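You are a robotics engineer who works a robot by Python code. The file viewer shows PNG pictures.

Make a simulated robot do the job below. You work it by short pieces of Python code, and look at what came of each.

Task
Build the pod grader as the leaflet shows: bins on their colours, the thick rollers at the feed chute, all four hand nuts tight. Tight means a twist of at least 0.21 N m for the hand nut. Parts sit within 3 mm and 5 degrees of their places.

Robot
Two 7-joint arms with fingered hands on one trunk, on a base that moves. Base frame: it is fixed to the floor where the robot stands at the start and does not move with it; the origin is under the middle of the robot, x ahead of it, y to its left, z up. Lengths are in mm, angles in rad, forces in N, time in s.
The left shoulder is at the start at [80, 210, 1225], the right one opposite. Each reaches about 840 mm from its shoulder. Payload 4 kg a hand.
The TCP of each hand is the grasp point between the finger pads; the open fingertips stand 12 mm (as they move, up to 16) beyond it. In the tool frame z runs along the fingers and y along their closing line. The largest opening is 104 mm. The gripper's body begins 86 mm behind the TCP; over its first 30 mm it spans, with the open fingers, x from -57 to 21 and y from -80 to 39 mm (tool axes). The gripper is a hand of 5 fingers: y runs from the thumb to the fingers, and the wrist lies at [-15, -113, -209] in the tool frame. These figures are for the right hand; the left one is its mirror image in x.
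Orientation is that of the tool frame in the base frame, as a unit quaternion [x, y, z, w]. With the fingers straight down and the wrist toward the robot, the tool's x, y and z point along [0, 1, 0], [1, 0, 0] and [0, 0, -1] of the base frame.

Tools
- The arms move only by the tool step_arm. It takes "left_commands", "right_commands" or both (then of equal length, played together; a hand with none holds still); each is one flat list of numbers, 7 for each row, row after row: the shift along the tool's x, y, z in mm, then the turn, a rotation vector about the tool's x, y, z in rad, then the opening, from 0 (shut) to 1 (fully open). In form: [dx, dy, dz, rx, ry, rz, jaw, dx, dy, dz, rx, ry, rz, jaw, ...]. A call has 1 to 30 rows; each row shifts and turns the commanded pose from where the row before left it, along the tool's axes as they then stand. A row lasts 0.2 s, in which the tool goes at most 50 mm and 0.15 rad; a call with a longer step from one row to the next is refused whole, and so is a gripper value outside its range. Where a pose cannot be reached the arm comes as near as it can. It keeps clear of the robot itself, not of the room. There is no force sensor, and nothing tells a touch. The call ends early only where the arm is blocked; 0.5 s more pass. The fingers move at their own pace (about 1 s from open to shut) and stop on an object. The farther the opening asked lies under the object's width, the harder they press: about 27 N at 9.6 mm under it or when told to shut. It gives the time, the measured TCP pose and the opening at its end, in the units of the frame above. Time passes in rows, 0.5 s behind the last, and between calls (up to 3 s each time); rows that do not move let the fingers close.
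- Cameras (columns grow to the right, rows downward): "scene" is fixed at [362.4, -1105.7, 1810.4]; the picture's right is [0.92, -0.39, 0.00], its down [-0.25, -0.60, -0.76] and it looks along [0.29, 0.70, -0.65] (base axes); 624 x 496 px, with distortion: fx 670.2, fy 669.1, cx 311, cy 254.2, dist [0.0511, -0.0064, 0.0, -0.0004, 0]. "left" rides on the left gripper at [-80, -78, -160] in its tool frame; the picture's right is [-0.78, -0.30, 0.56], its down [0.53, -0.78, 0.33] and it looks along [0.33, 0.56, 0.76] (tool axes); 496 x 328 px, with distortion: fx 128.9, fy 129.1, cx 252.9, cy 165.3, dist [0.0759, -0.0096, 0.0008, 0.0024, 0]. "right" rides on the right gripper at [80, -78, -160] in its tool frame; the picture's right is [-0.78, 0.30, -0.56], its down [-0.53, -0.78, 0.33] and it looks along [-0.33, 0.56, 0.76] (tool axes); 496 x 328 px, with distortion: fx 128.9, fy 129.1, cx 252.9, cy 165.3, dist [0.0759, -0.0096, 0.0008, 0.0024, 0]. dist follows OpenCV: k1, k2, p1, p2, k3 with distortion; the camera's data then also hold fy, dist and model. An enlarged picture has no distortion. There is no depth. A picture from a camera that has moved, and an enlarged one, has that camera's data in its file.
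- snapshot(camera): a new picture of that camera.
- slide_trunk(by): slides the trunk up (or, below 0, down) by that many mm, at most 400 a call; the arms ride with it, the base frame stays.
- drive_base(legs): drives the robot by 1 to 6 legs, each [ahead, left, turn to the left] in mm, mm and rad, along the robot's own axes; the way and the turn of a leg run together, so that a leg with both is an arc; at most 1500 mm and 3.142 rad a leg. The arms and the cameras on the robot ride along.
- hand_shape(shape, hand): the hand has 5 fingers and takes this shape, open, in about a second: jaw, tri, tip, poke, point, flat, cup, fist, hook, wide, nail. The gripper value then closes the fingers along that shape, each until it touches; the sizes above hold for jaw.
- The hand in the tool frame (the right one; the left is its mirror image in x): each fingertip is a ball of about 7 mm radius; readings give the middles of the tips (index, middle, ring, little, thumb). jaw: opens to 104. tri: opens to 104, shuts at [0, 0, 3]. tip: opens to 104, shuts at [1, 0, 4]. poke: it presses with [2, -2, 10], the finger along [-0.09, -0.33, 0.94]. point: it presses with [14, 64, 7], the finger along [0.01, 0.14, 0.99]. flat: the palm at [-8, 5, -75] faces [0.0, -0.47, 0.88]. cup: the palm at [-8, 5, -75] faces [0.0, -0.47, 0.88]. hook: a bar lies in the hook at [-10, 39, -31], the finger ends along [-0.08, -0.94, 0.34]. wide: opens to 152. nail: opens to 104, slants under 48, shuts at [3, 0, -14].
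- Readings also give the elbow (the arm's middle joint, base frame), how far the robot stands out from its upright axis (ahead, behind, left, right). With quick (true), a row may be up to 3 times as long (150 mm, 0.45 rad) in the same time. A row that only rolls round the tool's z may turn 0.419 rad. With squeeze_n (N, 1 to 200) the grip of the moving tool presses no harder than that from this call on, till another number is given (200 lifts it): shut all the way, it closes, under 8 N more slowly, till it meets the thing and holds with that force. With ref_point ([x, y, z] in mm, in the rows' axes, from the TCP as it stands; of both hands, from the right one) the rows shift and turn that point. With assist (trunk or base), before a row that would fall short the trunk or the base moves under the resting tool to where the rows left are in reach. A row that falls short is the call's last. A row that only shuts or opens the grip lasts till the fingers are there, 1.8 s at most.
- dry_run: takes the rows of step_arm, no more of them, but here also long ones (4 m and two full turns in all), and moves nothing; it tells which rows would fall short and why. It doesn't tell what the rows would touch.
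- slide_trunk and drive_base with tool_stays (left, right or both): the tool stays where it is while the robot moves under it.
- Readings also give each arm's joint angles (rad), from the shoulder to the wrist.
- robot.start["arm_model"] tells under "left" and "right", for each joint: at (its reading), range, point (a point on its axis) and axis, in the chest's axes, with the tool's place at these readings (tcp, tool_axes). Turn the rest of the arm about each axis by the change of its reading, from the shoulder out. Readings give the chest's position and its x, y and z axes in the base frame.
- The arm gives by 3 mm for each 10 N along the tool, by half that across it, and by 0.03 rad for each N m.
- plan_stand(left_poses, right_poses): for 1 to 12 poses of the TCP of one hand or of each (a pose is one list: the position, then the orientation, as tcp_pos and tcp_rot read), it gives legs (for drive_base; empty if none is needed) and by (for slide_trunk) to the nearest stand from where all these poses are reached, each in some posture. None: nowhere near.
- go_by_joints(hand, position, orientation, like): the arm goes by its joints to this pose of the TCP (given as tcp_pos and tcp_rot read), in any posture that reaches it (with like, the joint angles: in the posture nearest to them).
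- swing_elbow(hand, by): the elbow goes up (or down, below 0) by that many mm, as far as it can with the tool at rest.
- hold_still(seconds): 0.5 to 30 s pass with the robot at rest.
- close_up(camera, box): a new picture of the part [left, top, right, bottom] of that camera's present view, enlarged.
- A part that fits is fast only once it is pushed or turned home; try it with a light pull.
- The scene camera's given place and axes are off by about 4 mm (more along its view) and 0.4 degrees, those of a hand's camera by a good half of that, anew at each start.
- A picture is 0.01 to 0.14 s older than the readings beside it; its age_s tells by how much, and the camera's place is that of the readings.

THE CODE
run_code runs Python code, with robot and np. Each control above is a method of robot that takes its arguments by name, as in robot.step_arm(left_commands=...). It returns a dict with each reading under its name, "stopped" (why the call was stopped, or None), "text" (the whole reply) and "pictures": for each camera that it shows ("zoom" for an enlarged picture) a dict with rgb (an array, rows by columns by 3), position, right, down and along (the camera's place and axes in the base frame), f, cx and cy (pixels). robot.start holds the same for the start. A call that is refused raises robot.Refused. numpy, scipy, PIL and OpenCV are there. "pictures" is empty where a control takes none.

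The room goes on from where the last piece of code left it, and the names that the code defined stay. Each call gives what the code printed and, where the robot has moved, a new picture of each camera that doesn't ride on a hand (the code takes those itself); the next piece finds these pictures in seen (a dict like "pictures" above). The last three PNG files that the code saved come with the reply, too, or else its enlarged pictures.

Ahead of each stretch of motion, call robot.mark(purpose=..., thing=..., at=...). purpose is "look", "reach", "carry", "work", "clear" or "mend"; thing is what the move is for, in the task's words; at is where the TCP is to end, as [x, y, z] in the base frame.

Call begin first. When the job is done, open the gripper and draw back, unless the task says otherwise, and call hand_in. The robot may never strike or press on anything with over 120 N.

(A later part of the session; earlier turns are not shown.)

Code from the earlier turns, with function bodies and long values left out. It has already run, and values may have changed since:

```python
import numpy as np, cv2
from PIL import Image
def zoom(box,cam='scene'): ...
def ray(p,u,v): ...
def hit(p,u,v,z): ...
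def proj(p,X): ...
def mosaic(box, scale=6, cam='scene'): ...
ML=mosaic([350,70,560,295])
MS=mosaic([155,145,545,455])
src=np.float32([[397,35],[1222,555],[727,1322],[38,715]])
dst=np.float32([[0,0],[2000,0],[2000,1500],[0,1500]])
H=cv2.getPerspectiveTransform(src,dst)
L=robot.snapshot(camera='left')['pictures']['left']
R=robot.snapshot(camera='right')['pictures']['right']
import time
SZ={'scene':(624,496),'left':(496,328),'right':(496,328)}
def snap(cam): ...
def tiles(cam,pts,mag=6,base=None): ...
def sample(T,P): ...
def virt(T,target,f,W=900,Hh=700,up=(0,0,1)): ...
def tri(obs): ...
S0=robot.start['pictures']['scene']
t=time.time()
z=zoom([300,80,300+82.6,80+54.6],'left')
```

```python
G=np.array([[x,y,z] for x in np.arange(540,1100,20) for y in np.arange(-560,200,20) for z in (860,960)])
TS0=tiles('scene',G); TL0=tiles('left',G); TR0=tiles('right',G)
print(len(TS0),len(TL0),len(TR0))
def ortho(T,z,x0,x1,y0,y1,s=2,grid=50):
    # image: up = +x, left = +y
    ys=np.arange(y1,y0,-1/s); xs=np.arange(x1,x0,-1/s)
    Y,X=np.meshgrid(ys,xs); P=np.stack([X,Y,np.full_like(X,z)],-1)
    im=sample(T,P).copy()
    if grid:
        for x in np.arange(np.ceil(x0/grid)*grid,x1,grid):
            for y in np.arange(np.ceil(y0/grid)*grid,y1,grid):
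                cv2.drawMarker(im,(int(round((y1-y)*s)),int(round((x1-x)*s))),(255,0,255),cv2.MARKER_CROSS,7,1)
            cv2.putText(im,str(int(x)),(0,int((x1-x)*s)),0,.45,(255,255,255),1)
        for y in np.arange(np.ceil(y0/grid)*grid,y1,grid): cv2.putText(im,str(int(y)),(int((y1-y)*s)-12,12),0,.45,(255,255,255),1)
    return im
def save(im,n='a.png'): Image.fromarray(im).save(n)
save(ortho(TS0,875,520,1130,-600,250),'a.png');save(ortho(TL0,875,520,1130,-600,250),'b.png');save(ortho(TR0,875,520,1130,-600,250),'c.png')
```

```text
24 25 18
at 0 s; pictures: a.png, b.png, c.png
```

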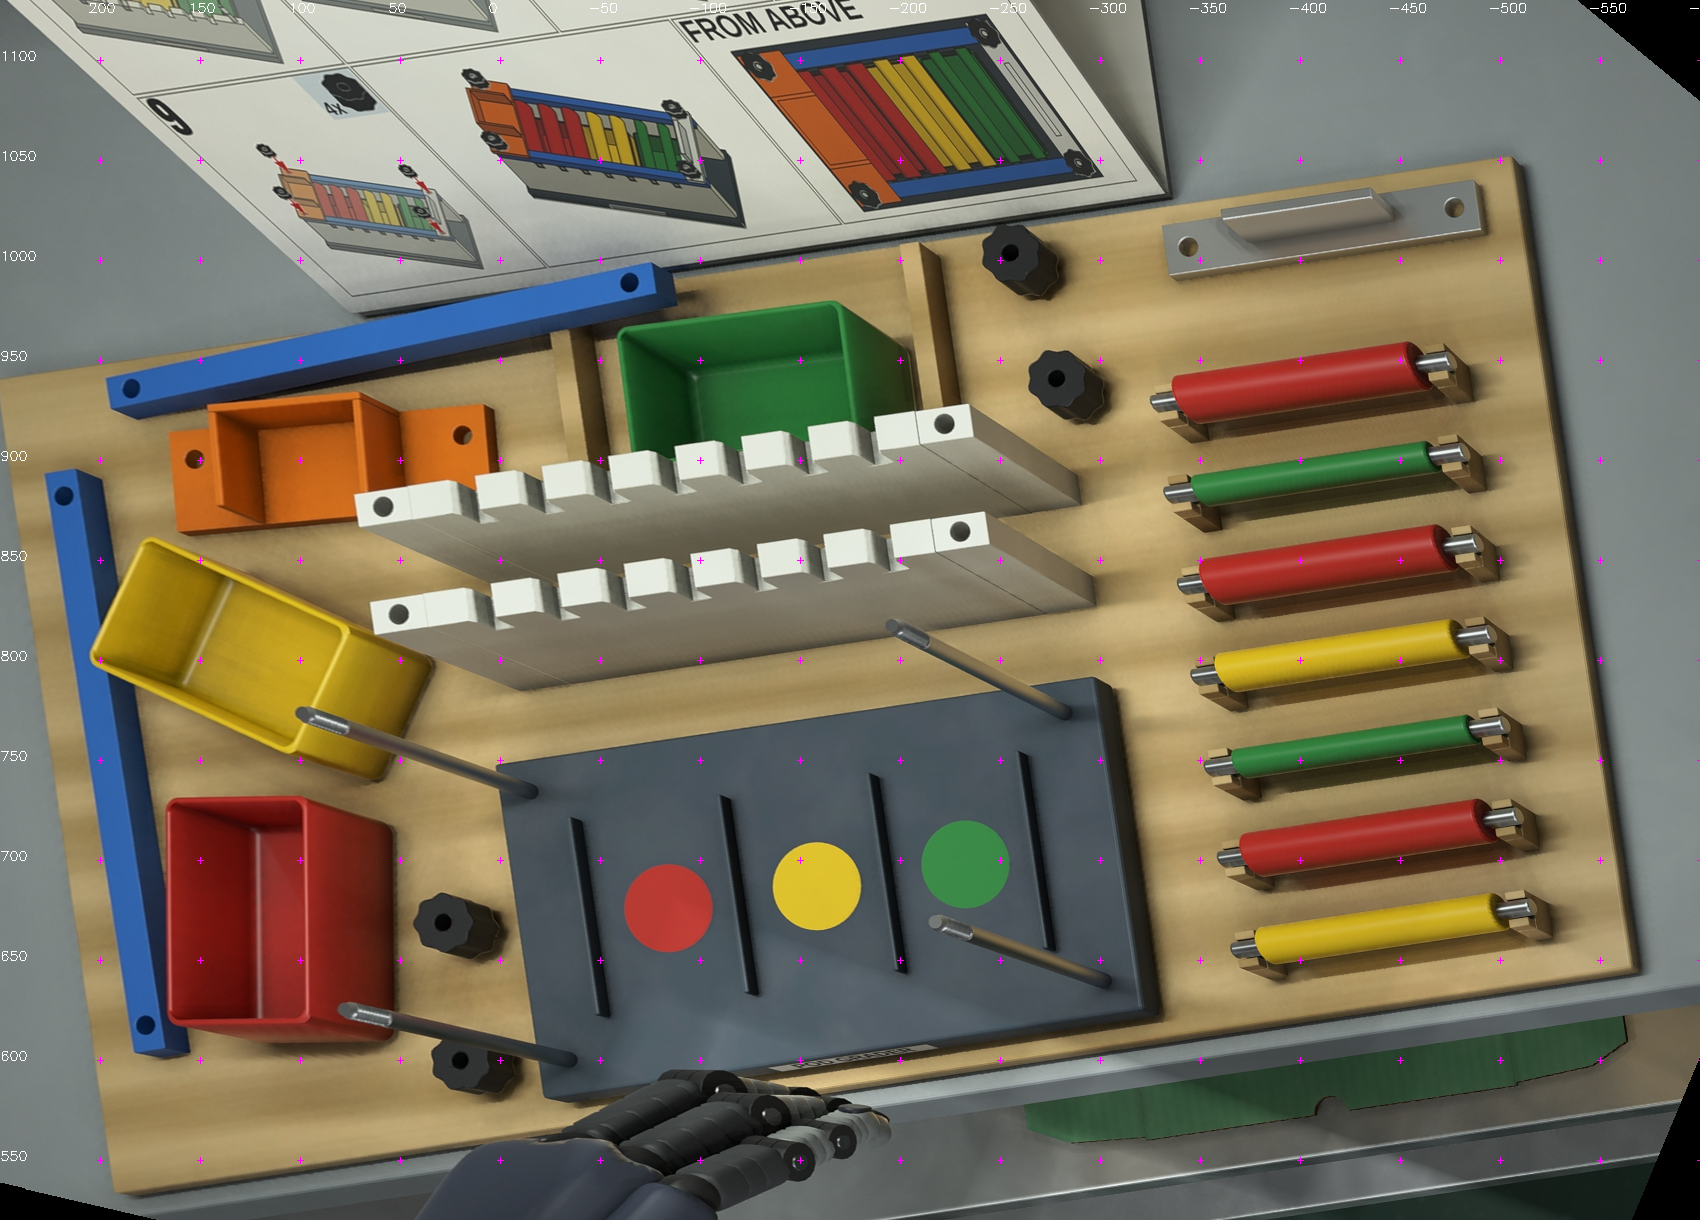

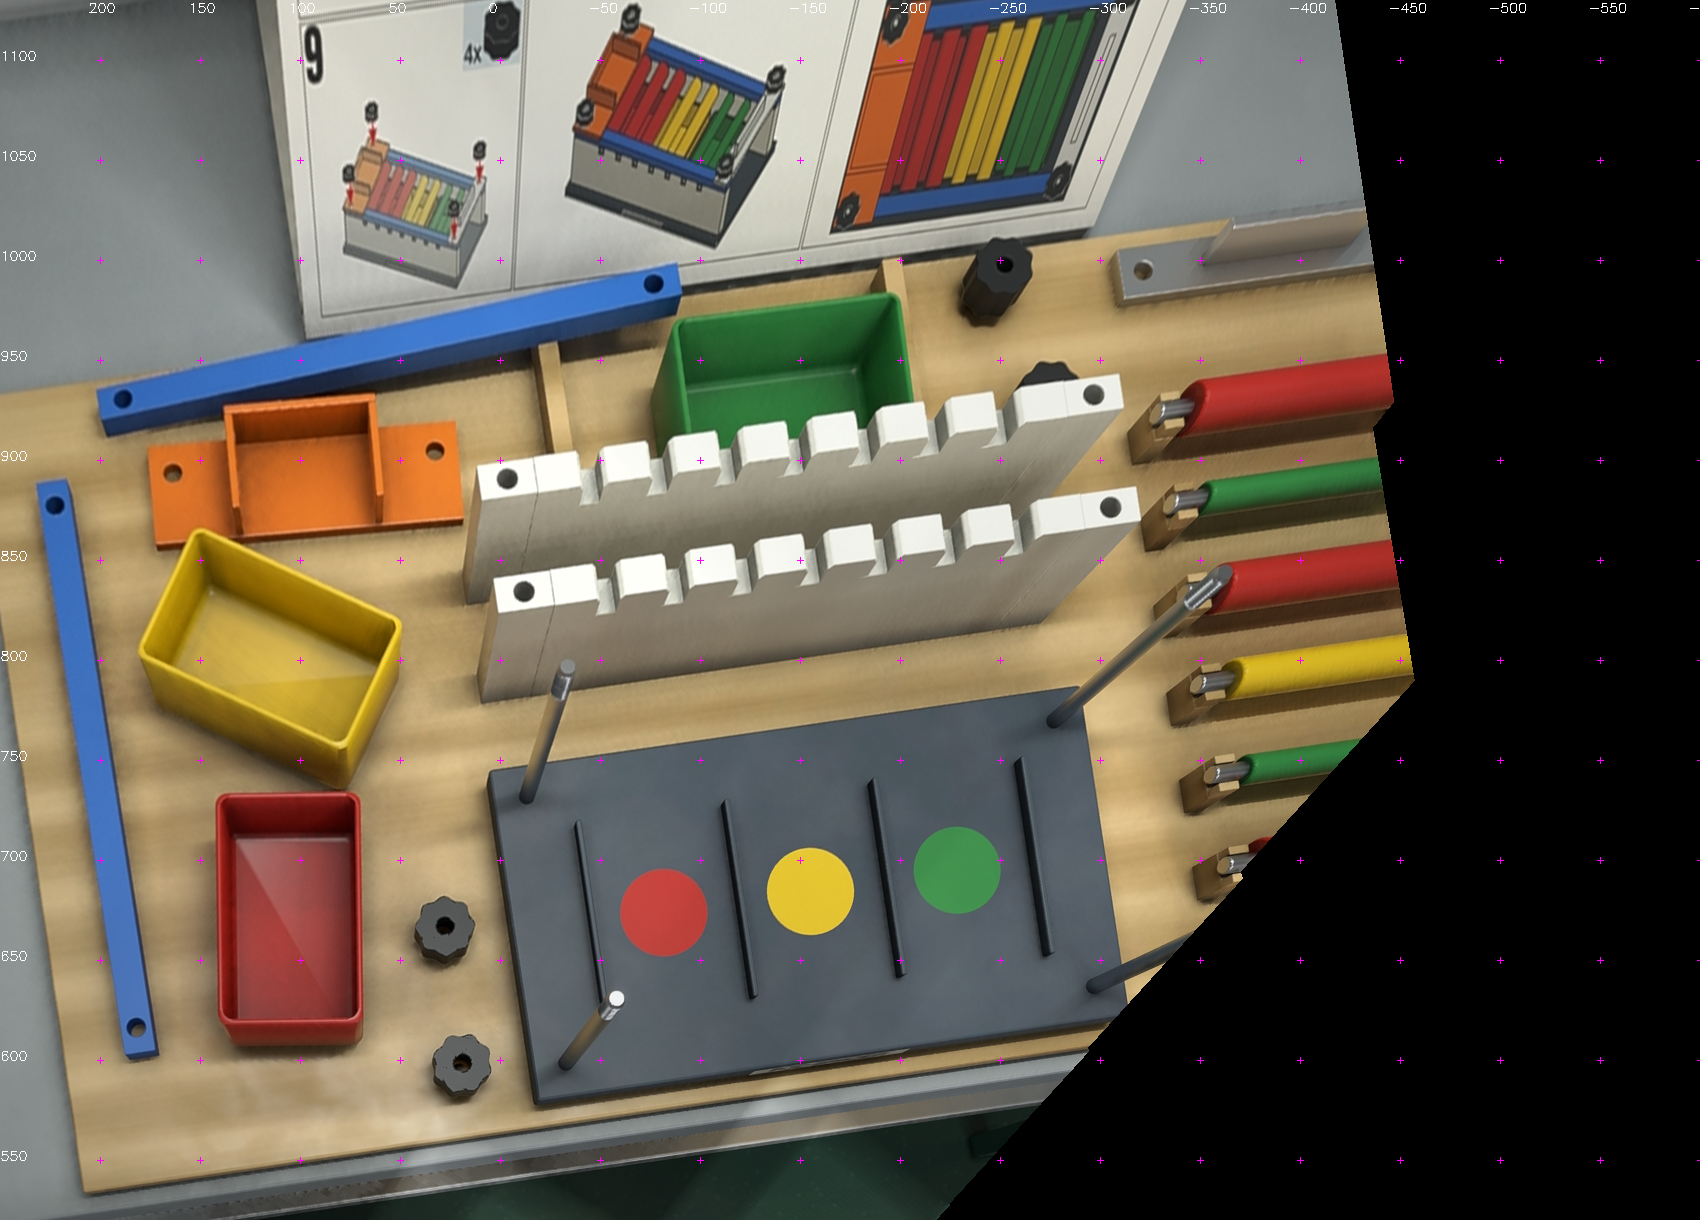

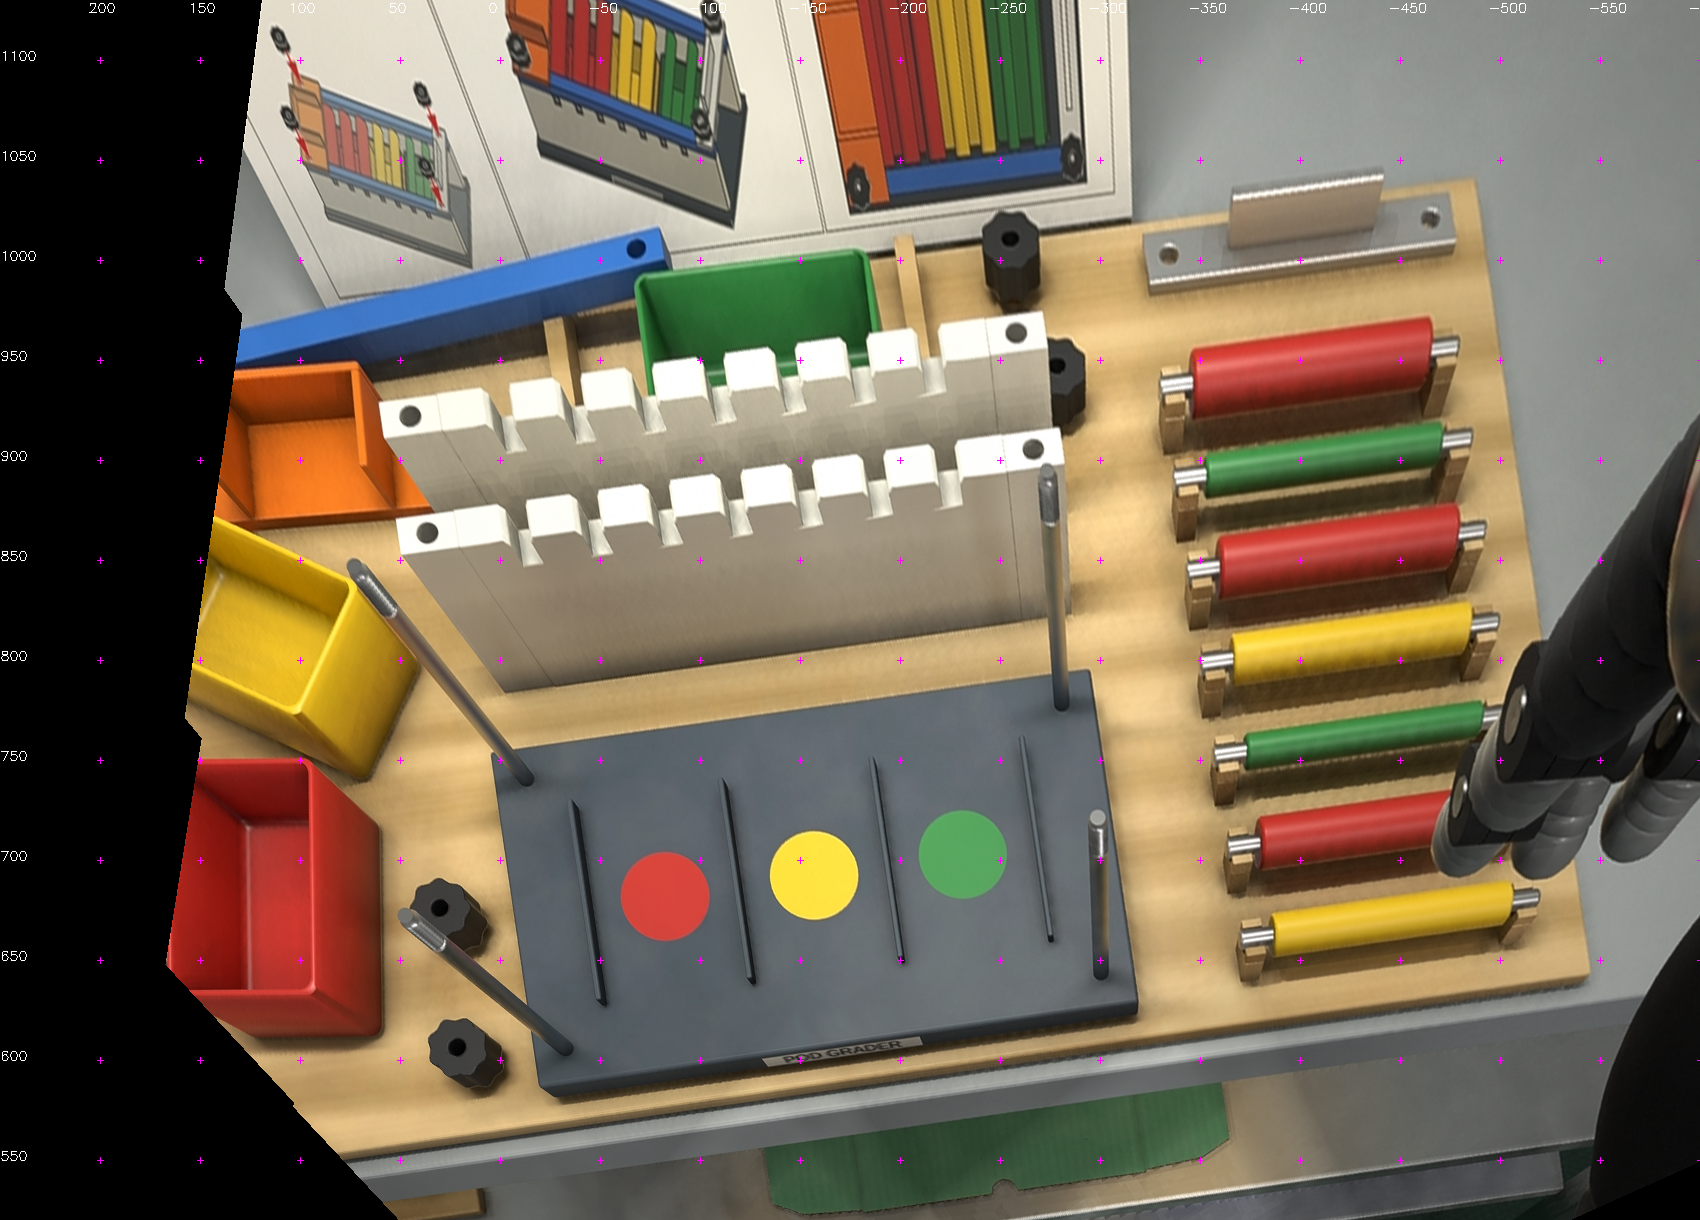

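```python
from scipy.optimize import least_squares
from scipy.spatial.transform import Rotation as Rot
from scipy import ndimage as ndi
def o2p(u,v): return np.array([1130-v/2,250-u/2,875.])
def triP(obs):
    A=np.zeros((3,3));b=np.zeros(3);rs=[]
    for o,P in obs:
        d=(P-o)/np.linalg.norm(P-o);M=np.eye(3)-np.outer(d,d);A+=M;b+=M@o;rs.append((o,M))
    X=np.linalg.solve(A,b)
    return X,[round(float(np.linalg.norm(M@(X-o))),1) for o,M in rs]
def toz(o,P,z): o=np.array(o,float);d=P-o; return o+d*(z-o[2])/d[2]
def circfit(T,c,r0,dr=1.5,show=None,it=2):
    c=np.array(c,float).copy(); r=r0
    for k in range(it):
        th=np.linspace(0,2*np.pi,72,endpoint=False); rr=np.arange(r-dr,r+dr,.05)
        P=np.stack([c[0]+np.outer(np.cos(th),rr),c[1]+np.outer(np.sin(th),rr),np.full((72,len(rr)),c[2])],-1)
        im=np.sqrt(sample(T,P).astype(float)*255)*.5+sample(T,P)*.5
        g=np.linalg.norm(ndi.gaussian_filter1d(im,5,axis=1,order=1,mode='nearest'),axis=2)
        j=g.argmax(1); w=g.max(1); w=np.minimum(w/np.percentile(w,70),1)
        q=P[np.arange(72),j,:2]
        s=least_squares(lambda p:w*(np.linalg.norm(q-p[:2],axis=1)-p[2]),[c[0],c[1],r],loss='cauchy',f_scale=.15)
        c[:2]=s.x[:2]; r=s.x[2]; dr=max(1.0,dr*.7)
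    if show is not None:
        h=r0*1.9; sc=60/h
        im=ortho(T,c[2],c[0]-h,c[0]+h,c[1]-h,c[1]+h,sc,0)[:119,:119].copy()
        for t in np.linspace(0,6.28,16): cv2.circle(im,(int(round(60+r*sc*np.cos(t))),int(round(60+r*sc*np.sin(t)))),1,(255,0,255),-1)
        show.append(im)
    return c,r,float(np.median(np.abs(s.fun)))
def sheet(ims,n=10,name='a.png'):
    h=max(i.shape[0] for i in ims);w=max(i.shape[1] for i in ims);n=min(n,len(ims))
    out=np.zeros((h*((len(ims)+n-1)//n),w*n,3),np.uint8)
    for k,i in enumerate(ims): out[(k//n)*h:(k//n)*h+i.shape[0],(k%n)*w:(k%n)*w+i.shape[1]]=i
    save(out,name)
F0={'cR':(22,(668,908),(664,912),(665,896)),'cY':(22,(817,886),(810,891),(814,875)),'cG':(22,(965,864),(957,870),(962,854)),
'w1L':(4.8,(398.5,614),(523.5,591.5),(427,532.5)),'w1R':(4.8,(960,531),(1110.5,507.5),(1033,449)),
'w2L':(4.8,(383,506.5),(507,478.5),(410,415.5)),'w2R':(4.8,(944,424),(1094,394.5),(1016,333)),
'bAf':(4.8,(64,496),(55,505),None),'bAn':(4.8,(145.5,1025),(136,1027),None),
'bBL':(4.8,(131,388),(123,399),None),'bBR':(4.8,(629.5,282),(654,284),(636,248)),
'oL':(4.8,(194.5,459),(172.5,473),None),'oR':(4.8,(462.5,435),(435,451),None),
'gL':(4.8,(1188,246),(1143,270),(1168,254)),'gR':(4.8,(1454,208),None,(1430,217)),
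'n1':(4.4,(443,922),(445,926),(439.5,908)),'n2':(4.4,(460,1060),(462,1063),(457,1047)),'n4':(4.4,(1010,253),(1005,265),(1010,238.5))}
views={'S0':TS0,'L0':TL0,'R0':TR0}
OBS=[];ims=[]
for n,f in F0.items():
    ob=[(k,views[k][0]['position'],o2p(*q)) for k,q in zip(views,f[1:]) if q]
    X,e=triP([o[1:] for o in ob]); rs=[]
    for k,o,P in ob:
        c,r,res=circfit(views[k],toz(o,P,X[2]),f[0],show=ims); OBS.append((n,k,c)); rs.append(round(r,2))
    print(n,X,e,rs)
sheet(ims,12)
```

```text
cR [676.9 -83.3 875.4] [1.1, 3.0, 3.9] [np.float64(22.03), np.float64(21.83), np.float64(22.14)]
cY [ 688.  -157.1  874.5] [0.9, 3.1, 3.9] [np.float64(22.04), np.float64(21.82), np.float64(22.14)]
cG [ 698.8 -231.   874.3] [0.7, 3.2, 3.7] [np.float64(22.0), np.float64(21.79), np.float64(22.06)]
w1L [801.1  -5.  920.8] [0.7, 3.6, 4.1] [np.float64(4.75), np.float64(4.64), np.float64(4.73)]
w1R [ 840.7 -271.   919.1] [0.3, 3.6, 3.5] [np.float64(4.79), np.float64(4.72), np.float64(4.65)]
w2L [852.2   2.3 920.7] [0.6, 3.7, 4.2] [np.float64(4.76), np.float64(4.63), np.float64(4.73)]
w2R [ 891.6 -263.5  919.2] [0.2, 3.5, 3.5] [np.float64(4.78), np.float64(4.66), np.float64(4.64)]
bAf [884.1 225.  869.2] [1.0, 1.0] [np.float64(4.71), np.float64(4.5)]
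bAn [618.3 183.2 870.5] [0.4, 0.4] [np.float64(4.74), np.float64(4.89)]
bBL [938.  190.6 869.5] [1.3, 1.3] [np.float64(4.63), np.float64(4.46)]
bBR [982.2 -75.6 885.1] [0.3, 4.0, 4.1] [np.float64(4.58), np.float64(4.62), np.float64(4.64)]
oL [905.8 166.6 863.7] [1.1, 1.1] [np.float64(4.77), np.float64(4.71)]
oR [918.   31.7 863. ] [1.4, 1.4] [np.float64(4.8), np.float64(4.7)]
gL [1014.3 -334.5  863.7] [0.5, 3.9, 3.6] [np.float64(4.84), np.float64(4.66), np.float64(4.63)]
gR [1034.4 -469.1  865.5] [1.6, 1.6] [np.float64(4.89), np.float64(4.47)]
n1 [669.   26.6 877.7] [1.1, 3.1, 4.0] [np.float64(4.15), np.float64(4.48), np.float64(4.22)]
n2 [600.5  18.3 877.7] [1.4, 2.8, 3.9] [np.float64(4.14), np.float64(4.7), np.float64(4.28)]
n4 [1003.  -255.1  875.4] [0.3, 3.9, 3.8] [np.float64(4.14), np.float64(3.98), np.float64(4.0)]
at 0 s; pictures: a.png
```

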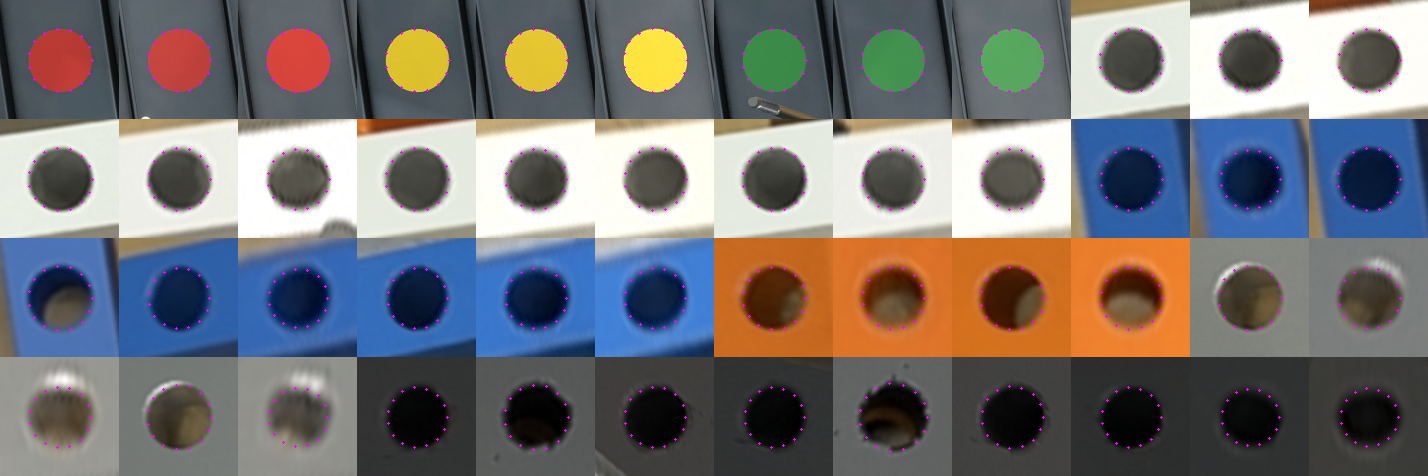

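```python
def Rc(p): 
    M=np.array([p['right'],p['down'],p['along']],float).T
    U,_,V=np.linalg.svd(M); return U@V
VIEW={k:dict(cam={'S':'scene','L':'left','R':'right'}[k[0]],o=np.array(T[0]['position'],float),R=Rc(T[0])) for k,T in views.items()}
BOBS=[]
def addobs(n,k,P,w=1.):
    v=VIEW[k]; d=v['R'].T@(np.array(P)-v['o']); BOBS.append((n,k,d/np.linalg.norm(d),w))
for n,k,c in OBS: addobs(n,k,c,0.3 if n[0] in 'gn' else 1)
CAL={c:np.zeros(6) for c in ('scene','left','right')}
PTS={}
def vpose(k,cal,dv=None):
    v=VIEW[k]; c=cal[v['cam']]+(0 if dv is None else dv)
    return v['o']+v['R']@c[:3], v['R']@Rot.from_rotvec(c[3:]).as_matrix()
SAMEZ=[['cR','cY','cG'],['w1L','w1R','w2L','w2R'],['bAf','bAn'],['oL','oR'],['n1','n2','n4'],['gL','gR']]
DIST=[]
DV={}
def BA(sv=(0.4,0.0015),verbose=True):
    names=sorted({o[0] for o in BOBS}); hv=[k for k in VIEW if VIEW[k]['cam']!='scene' and any(o[1]==k for o in BOBS)]
    for n in names:
        if n not in PTS:
            PTS[n]=triP([(VIEW[k]['o'],VIEW[k]['o']+VIEW[k]['R']@d) for m,k,d,w in BOBS if m==n])[0]
    sc=np.array([1,1,1,1e-3,1e-3,1e-3])
    x0=np.concatenate([CAL[c]/sc for c in CAL]+[DV.get(k,np.zeros(6))/sc for k in hv]+[PTS[n] for n in names])
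    ni={n:i for i,n in enumerate(names)}
    byv={k:[o for o in BOBS if o[1]==k] for k in VIEW}; byv={k:(np.array([ni[o[0]] for o in v]),np.array([o[2] for o in v]),np.array([o[3] for o in v])) for k,v in byv.items() if v}
    def un(x):
        cal={c:x[6*i:6*i+6]*sc for i,c in enumerate(CAL)}
        dv={k:x[18+6*i:24+6*i]*sc for i,k in enumerate(hv)}
        return cal,dv,x[18+6*len(hv):].reshape(-1,3)
    def f(x,parts=False):
        cal,dv,P=un(x); r=[];pr={}
        for k,(ii,d,w) in byv.items():
            o,R_=vpose(k,cal,dv.get(k)); q=(P[ii]-o)@R_
            e=np.cross(q,d); pr[k]=np.linalg.norm(e,axis=1); r.append((e*w[:,None]/.12).ravel())
        if parts: return pr
        r.append(cal['scene']/[3,3,5,.005,.005,.005])
        for c in('left','right'): r.append(cal[c]/[1.7,1.7,2.5,.003,.003,.003])
        for k in hv: r.append(dv[k]/np.repeat(sv,3))
        for g in SAMEZ:
            g=[ni[n] for n in g if n in ni]
            if len(g)>1: r.append((P[g,2]-P[g,2].mean())/.15)
        for a,b,dd in DIST: r.append([(np.linalg.norm(P[ni[a]]-P[ni[b]])-dd)/.15])
        return np.concatenate(r)
    s=least_squares(f,x0,loss='soft_l1',f_scale=3)
    cal,dv,P=un(s.x); CAL.update(cal); DV.update(dv)
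    for n in names: PTS[n]=P[ni[n]]
    if verbose:
        for c in CAL: print(c,CAL[c]/sc)
        for k,e in f(s.x,True).items(): print(k,'rms %.2f max %.2f'%(np.sqrt((e**2).mean()),e.max()),DV[k]/sc if k in DV else '')
BA()
for n in PTS: print(n,PTS[n])
for a,b in [('cR','cG'),('w1L','w1R'),('w2L','w2R'),('bAf','bAn'),('bBL','bBR'),('oL','oR'),('gL','gR')]: print(a,b,np.linalg.norm(PTS[a]-PTS[b]),np.degrees(np.arctan2(*(PTS[a]-PTS[b])[1::-1])))
```

```text
scene [-0.5  0.8  1.3  0.5  2.5 -1.9]
left [-1.  -1.7 -0.1  2.7 -0.4 -3.2]
right [-0.9  1.3 -0.3 -0.5  2.7 -3.8]
S0 rms 0.05 max 0.11 
L0 rms 0.05 max 0.13 [-0.1 -0.1 -0.   0.6 -0.1 -0.8]
R0 rms 0.05 max 0.11 [-0.1  0.1 -0.  -0.1  0.7 -0.9]
bAf [888.4 224.8 869.2]
bAn [622.1 182.7 869.3]
bBL [942.  190.1 870.1]
bBR [985.8 -75.5 884.1]
cG [ 701.3 -232.4  873.6]
cR [679.4 -84.1 873.6]
cY [ 690.4 -158.2  873.6]
gL [1017.3 -335.6  863.9]
gR [1037.2 -470.   863.9]
n1 [671.6  26.4 875.3]
n2 [602.6  17.7 875.3]
n4 [1006.7 -255.8  875.3]
oL [909.8 165.8 864.3]
oR [921.9  30.7 864.2]
w1L [804.1  -5.2 919.1]
w1R [ 843.4 -272.   919. ]
w2L [855.4   2.5 919.1]
w2R [ 894.8 -264.4  919. ]
cR cG 149.9110368665586 98.40404943669647
w1L w1R 269.7115571709601 98.39725018006413
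w2L w2R 269.73392973732723 98.41284055590974
bAf bAn 269.5522245668081 8.981502420953076
bBL bBR 269.4987475793107 99.35433478713672
oL oR 135.66192326321013 95.12049997582221
gL gR 135.79463571576375 98.44180763807118
at 0 s; pictures: none, as the robot has not moved
```

```python
DIST[:]=[('cR','cG',150),('w1L','w1R',270),('w2L','w2R',270),('oL','oR',136),('gL','gR',136)]
BA()
def fix(T,cam,dv=None):
    out=[]
    for z in T:
        R_=Rc(z); c=CAL[cam]+(0 if dv is None else dv); o=np.array(z['position'])+R_@c[:3]; R2=R_@Rot.from_rotvec(c[3:]).as_matrix()
        q=dict(z); q.update(position=o,right=R2[:,0],down=R2[:,1],along=R2[:,2]); out.append(q)
    return out
def V(k): return fix(views[k],VIEW[k]['cam'],DV.get(k))
def setframe():
    global O,TH,RP
    O=PTS['cY'].copy(); d=PTS['cR']-PTS['cG']; TH=np.arctan2(d[1],d[0])-np.pi/2
    RP=Rot.from_rotvec([0,0,TH]).as_matrix()
setframe(); print(O,np.degrees(TH))
def W(p): return O+np.array(p,float)@RP.T      # plate -> world
def Pl(p): return (np.array(p,float)-O)@RP
def orthoP(T,z,x0,x1,y0,y1,s=2,grid=10,lab=2):
    ys=np.arange(y1,y0,-1/s); xs=np.arange(x1,x0,-1/s)
    Y,X=np.meshgrid(ys,xs); P=W(np.stack([X,Y,np.full_like(X,z)],-1))
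    im=sample(T,P).copy()
    if grid:
        for x in np.arange(np.ceil(x0/grid)*grid,x1,grid):
            for y in np.arange(np.ceil(y0/grid)*grid,y1,grid):
                cv2.drawMarker(im,(int(round((y1-y)*s)),int(round((x1-x)*s))),(255,0,255),cv2.MARKER_CROSS,5,1)
            if round(x/grid)%lab==0: cv2.putText(im,str(int(x)),(0,int((x1-x)*s)+4),0,.4,(0,255,255),1)
        for y in np.arange(np.ceil(y0/grid)*grid,y1,grid):
            if round(y/grid)%lab==0: cv2.putText(im,str(int(y)),(int((y1-y)*s)-12,12),0,.4,(0,255,255),1)
    return im
def elev(T,axis,val,a0,a1,z0,z1,s=4,grid=10,lab=2):
    # vertical plane in plate frame: axis 'x' -> plane x=val, columns y descending ; axis 'y' -> plane y=val, columns x ascending
    A=np.arange(a1,a0,-1/s) if axis=='x' else np.arange(a0,a1,1/s); zs=np.arange(z1,z0,-1/s)
    AA,Z=np.meshgrid(A,zs); C=np.full_like(Z,val)
    im=sample(T,W(np.stack([C,AA,Z] if axis=='x' else [AA,C,Z],-1))).copy()
    col=lambda a:int(round(((a1-a) if axis=='x' else (a-a0))*s))
    if grid:
        for z in np.arange(np.ceil(z0/grid)*grid,z1,grid):
            for a in np.arange(np.ceil(a0/grid)*grid,a1,grid): cv2.drawMarker(im,(col(a),int(round((z1-z)*s))),(255,0,255),cv2.MARKER_CROSS,5,1)
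            if round(z/grid)%lab==0: cv2.putText(im,str(int(z)),(0,int((z1-z)*s)+4),0,.4,(0,255,255),1)
        for a in np.arange(np.ceil(a0/grid)*grid,a1,grid):
            if round(a/grid)%lab==0: cv2.putText(im,str(int(a)),(col(a)-12,12),0,.4,(0,255,255),1)
    return im
for n in PTS: print(n,Pl(PTS[n]))
ims=[elev(V(k),'x',x,y-20,y+20,-10,110,6,lab=1) for k in ('S0','R0') for x in(-68,68) for y in (135,-135)]
sheet(ims,8,'a.png')
save(np.vstack([elev(V(k),'x',Pl(PTS['w1L'])[0]-9,-160,170,-25,60,5) for k in ('S0','L0','R0')]),'b.png')
save(np.vstack([orthoP(V(k),26,-130,330,180,380,3) [:, :] for k in ('S0',)]+[]),'c.png')
save(np.hstack([orthoP(V(k),24,-110,280,160,400,3) for k in ('S0','L0')]),'c.png')
```

```text
scene [-0.5  0.9  0.2  0.4  2.8 -2. ]
left [-1.2 -1.7  0.   2.5 -0.6 -3.2]
right [-1.   1.4 -0.1 -0.4  2.8 -3.7]
S0 rms 0.05 max 0.12 
L0 rms 0.06 max 0.14 [-0.1 -0.1  0.   0.6 -0.1 -0.8]
R0 rms 0.05 max 0.09 [-0.1  0.1 -0.  -0.1  0.7 -0.9]
[ 690.8 -158.2  873.1] 8.406005502491258
bAf [252.3 350.4  -4.4]
bAn [-17.6 347.7  -4.4]
bBL [300.3 308.2  -3.6]
bBR [304.7  38.8  10.5]
cG [ -0. -75.  -0.]
cR [-0. 75.  0.]
cY [0. 0. 0.]
gL [ 297.9 -223.5   -9.7]
gR [ 297.9 -359.5   -9.8]
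n1 [  8.5 185.6   1.7]
n2 [-61.1 187.1   1.8]
n4 [ 299.  -142.9    1.7]
oL [264.8 288.9  -9.4]
oR [257.  153.2  -9.4]
w1L [135.  135.   45.5]
w1R [ 135.  -135.    45.5]
w2L [187.  135.   45.5]
w2R [ 187.  -135.    45.5]
at 0 s; pictures: a.png, b.png, c.png
```

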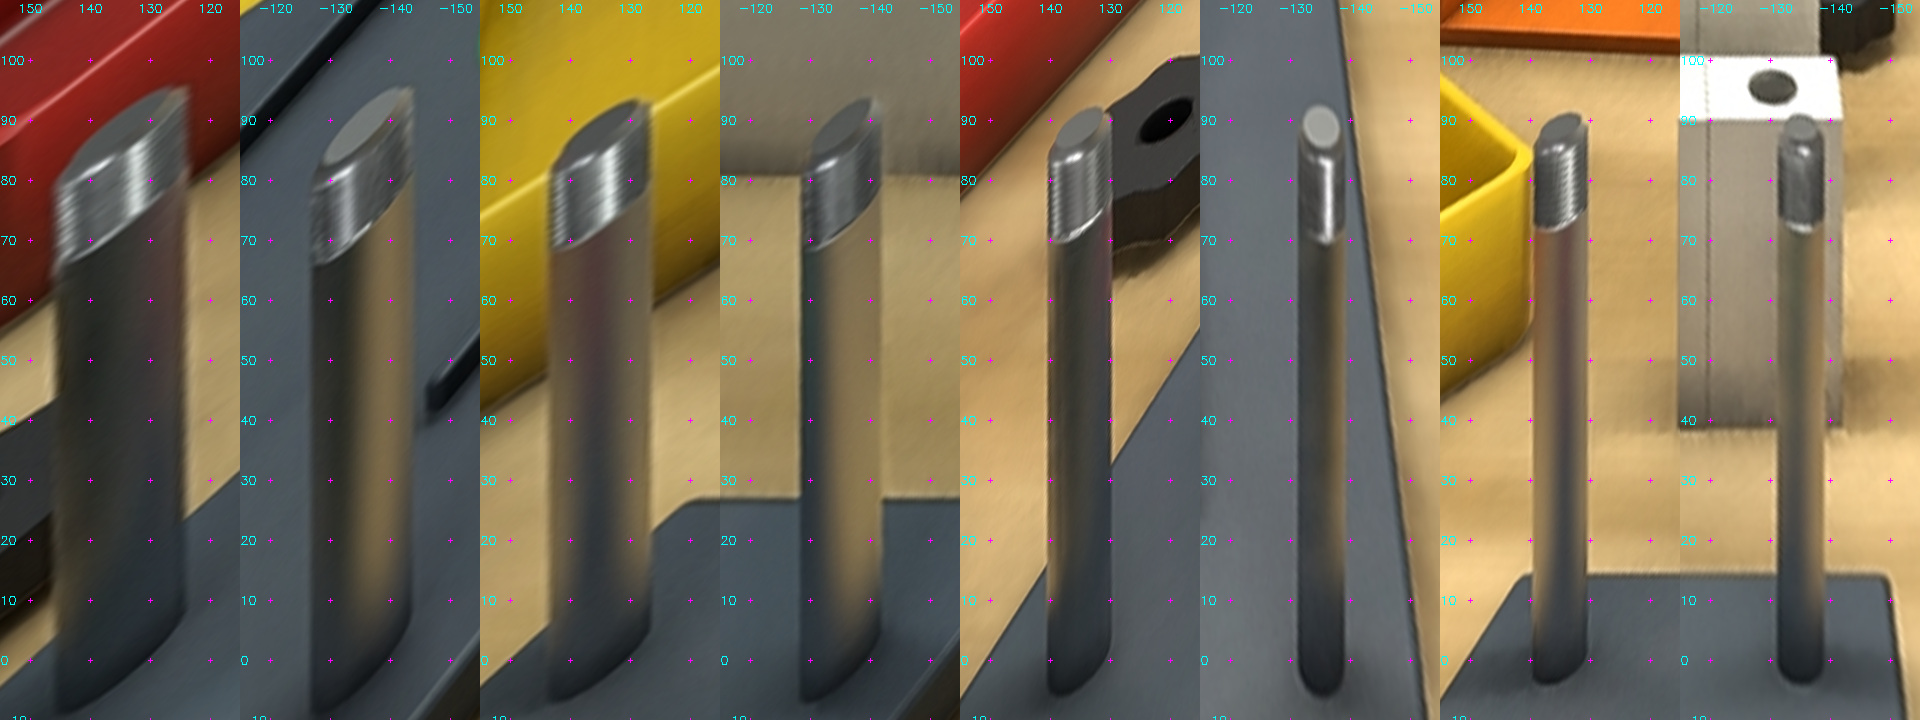

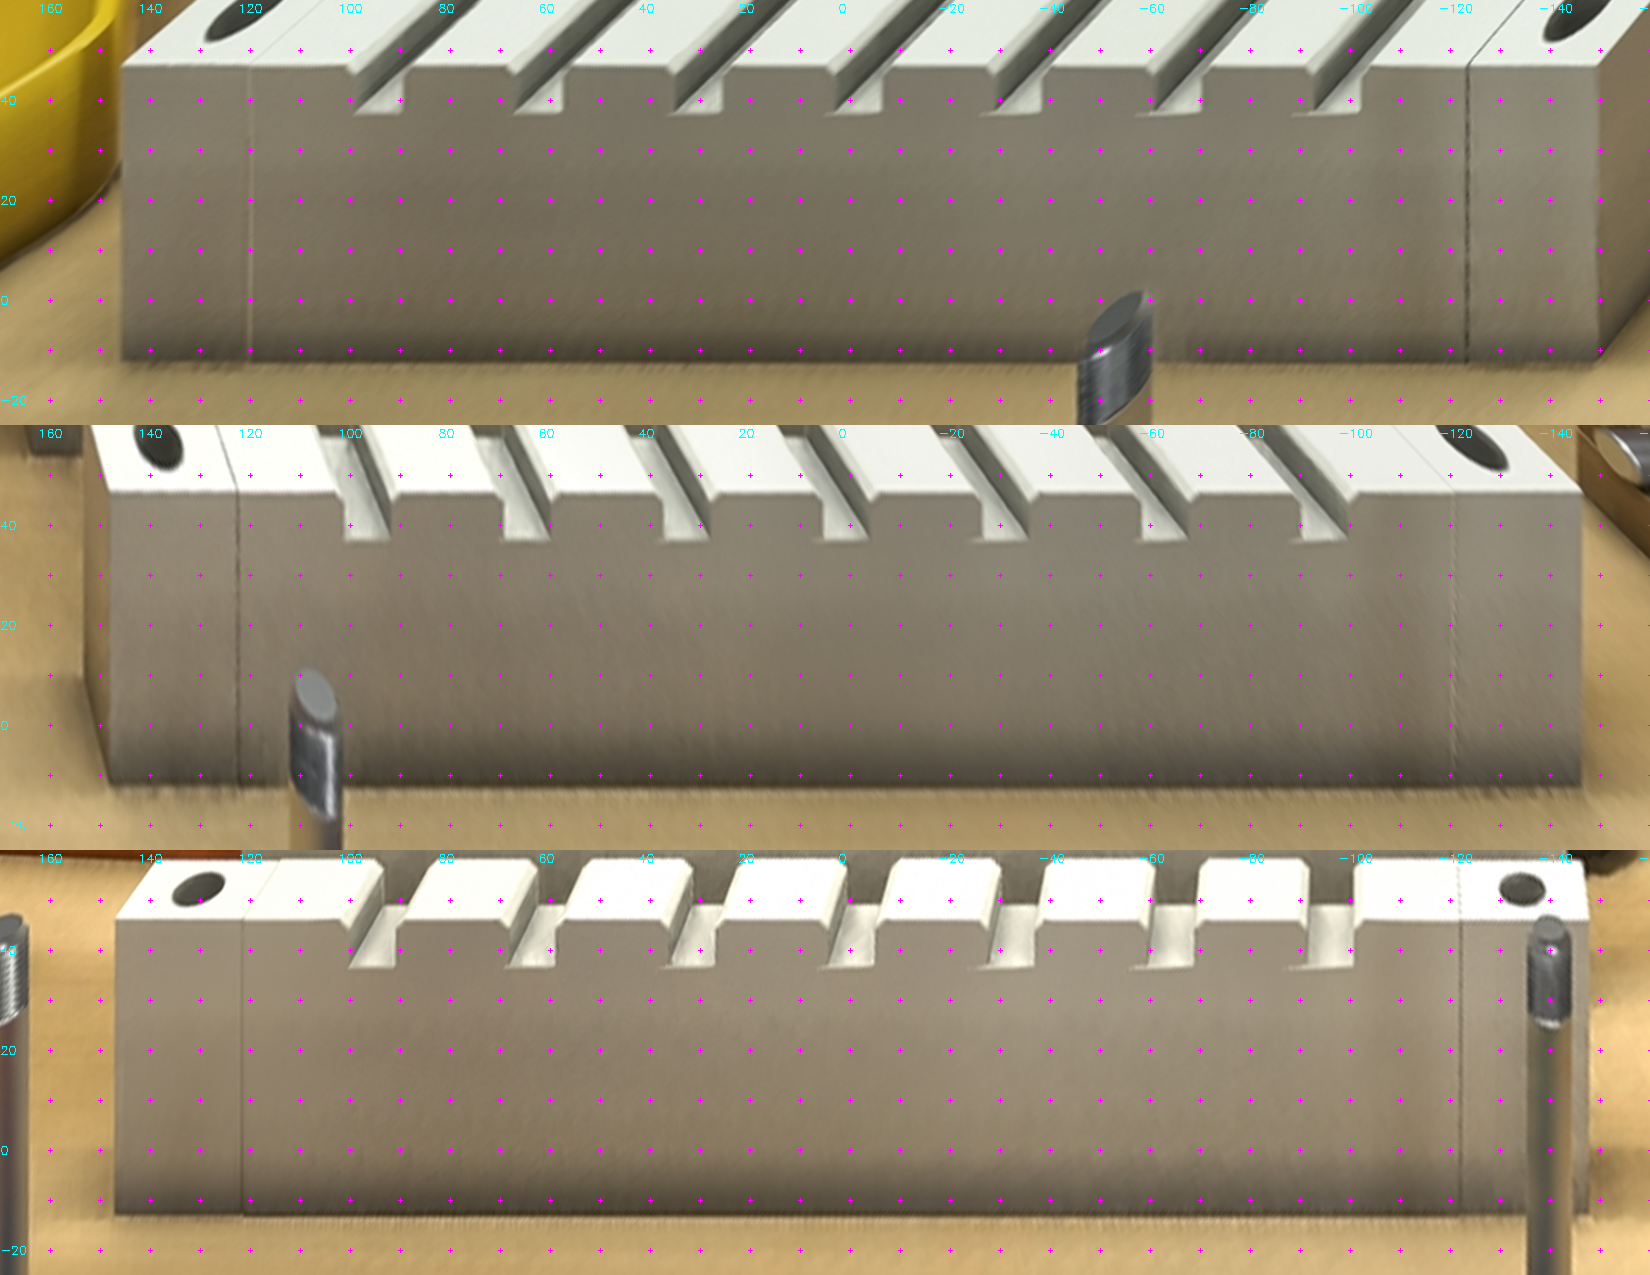

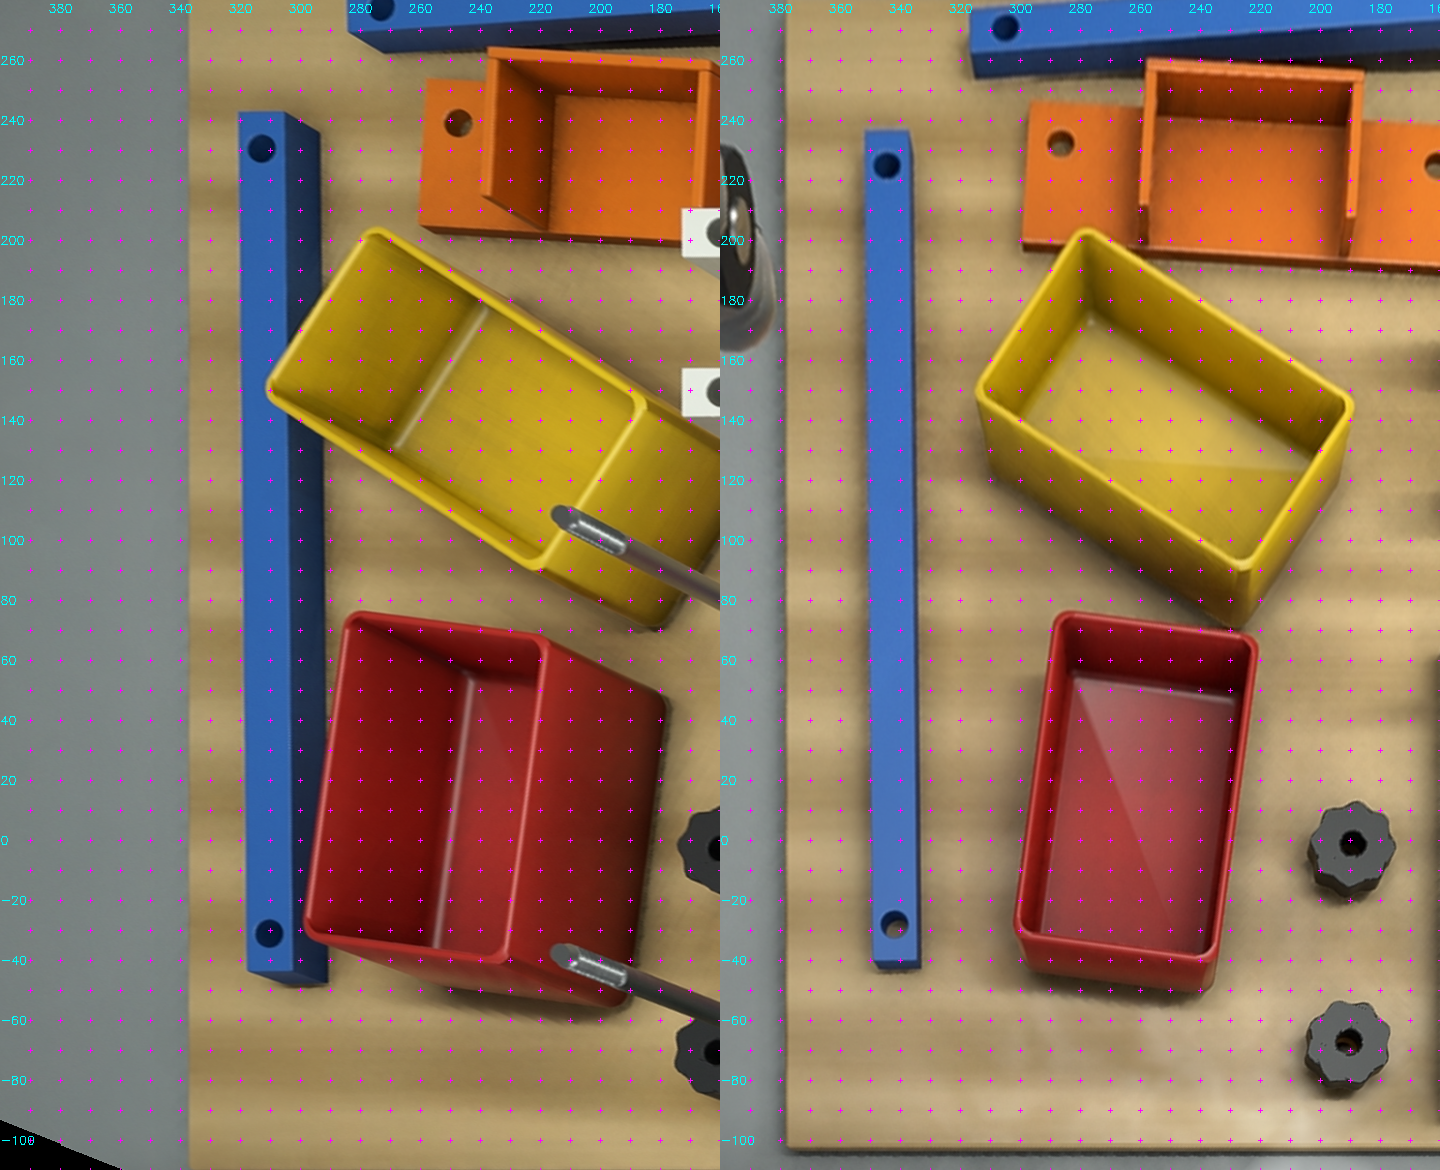

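```python
save(np.hstack([orthoP(V(k),21.6,-60,220,170,330,5) for k in ('S0','L0')]),'a.png')
save(np.hstack([orthoP(V(k),10,-90,320,-380,-190,4) for k in ('S0','R0')]),'b.png')
M2=mosaic([0,0,260,496],3)
save(M2['rgb'],'c.png')
```

```text
at 0 s; pictures: a.png, b.png, c.png
```

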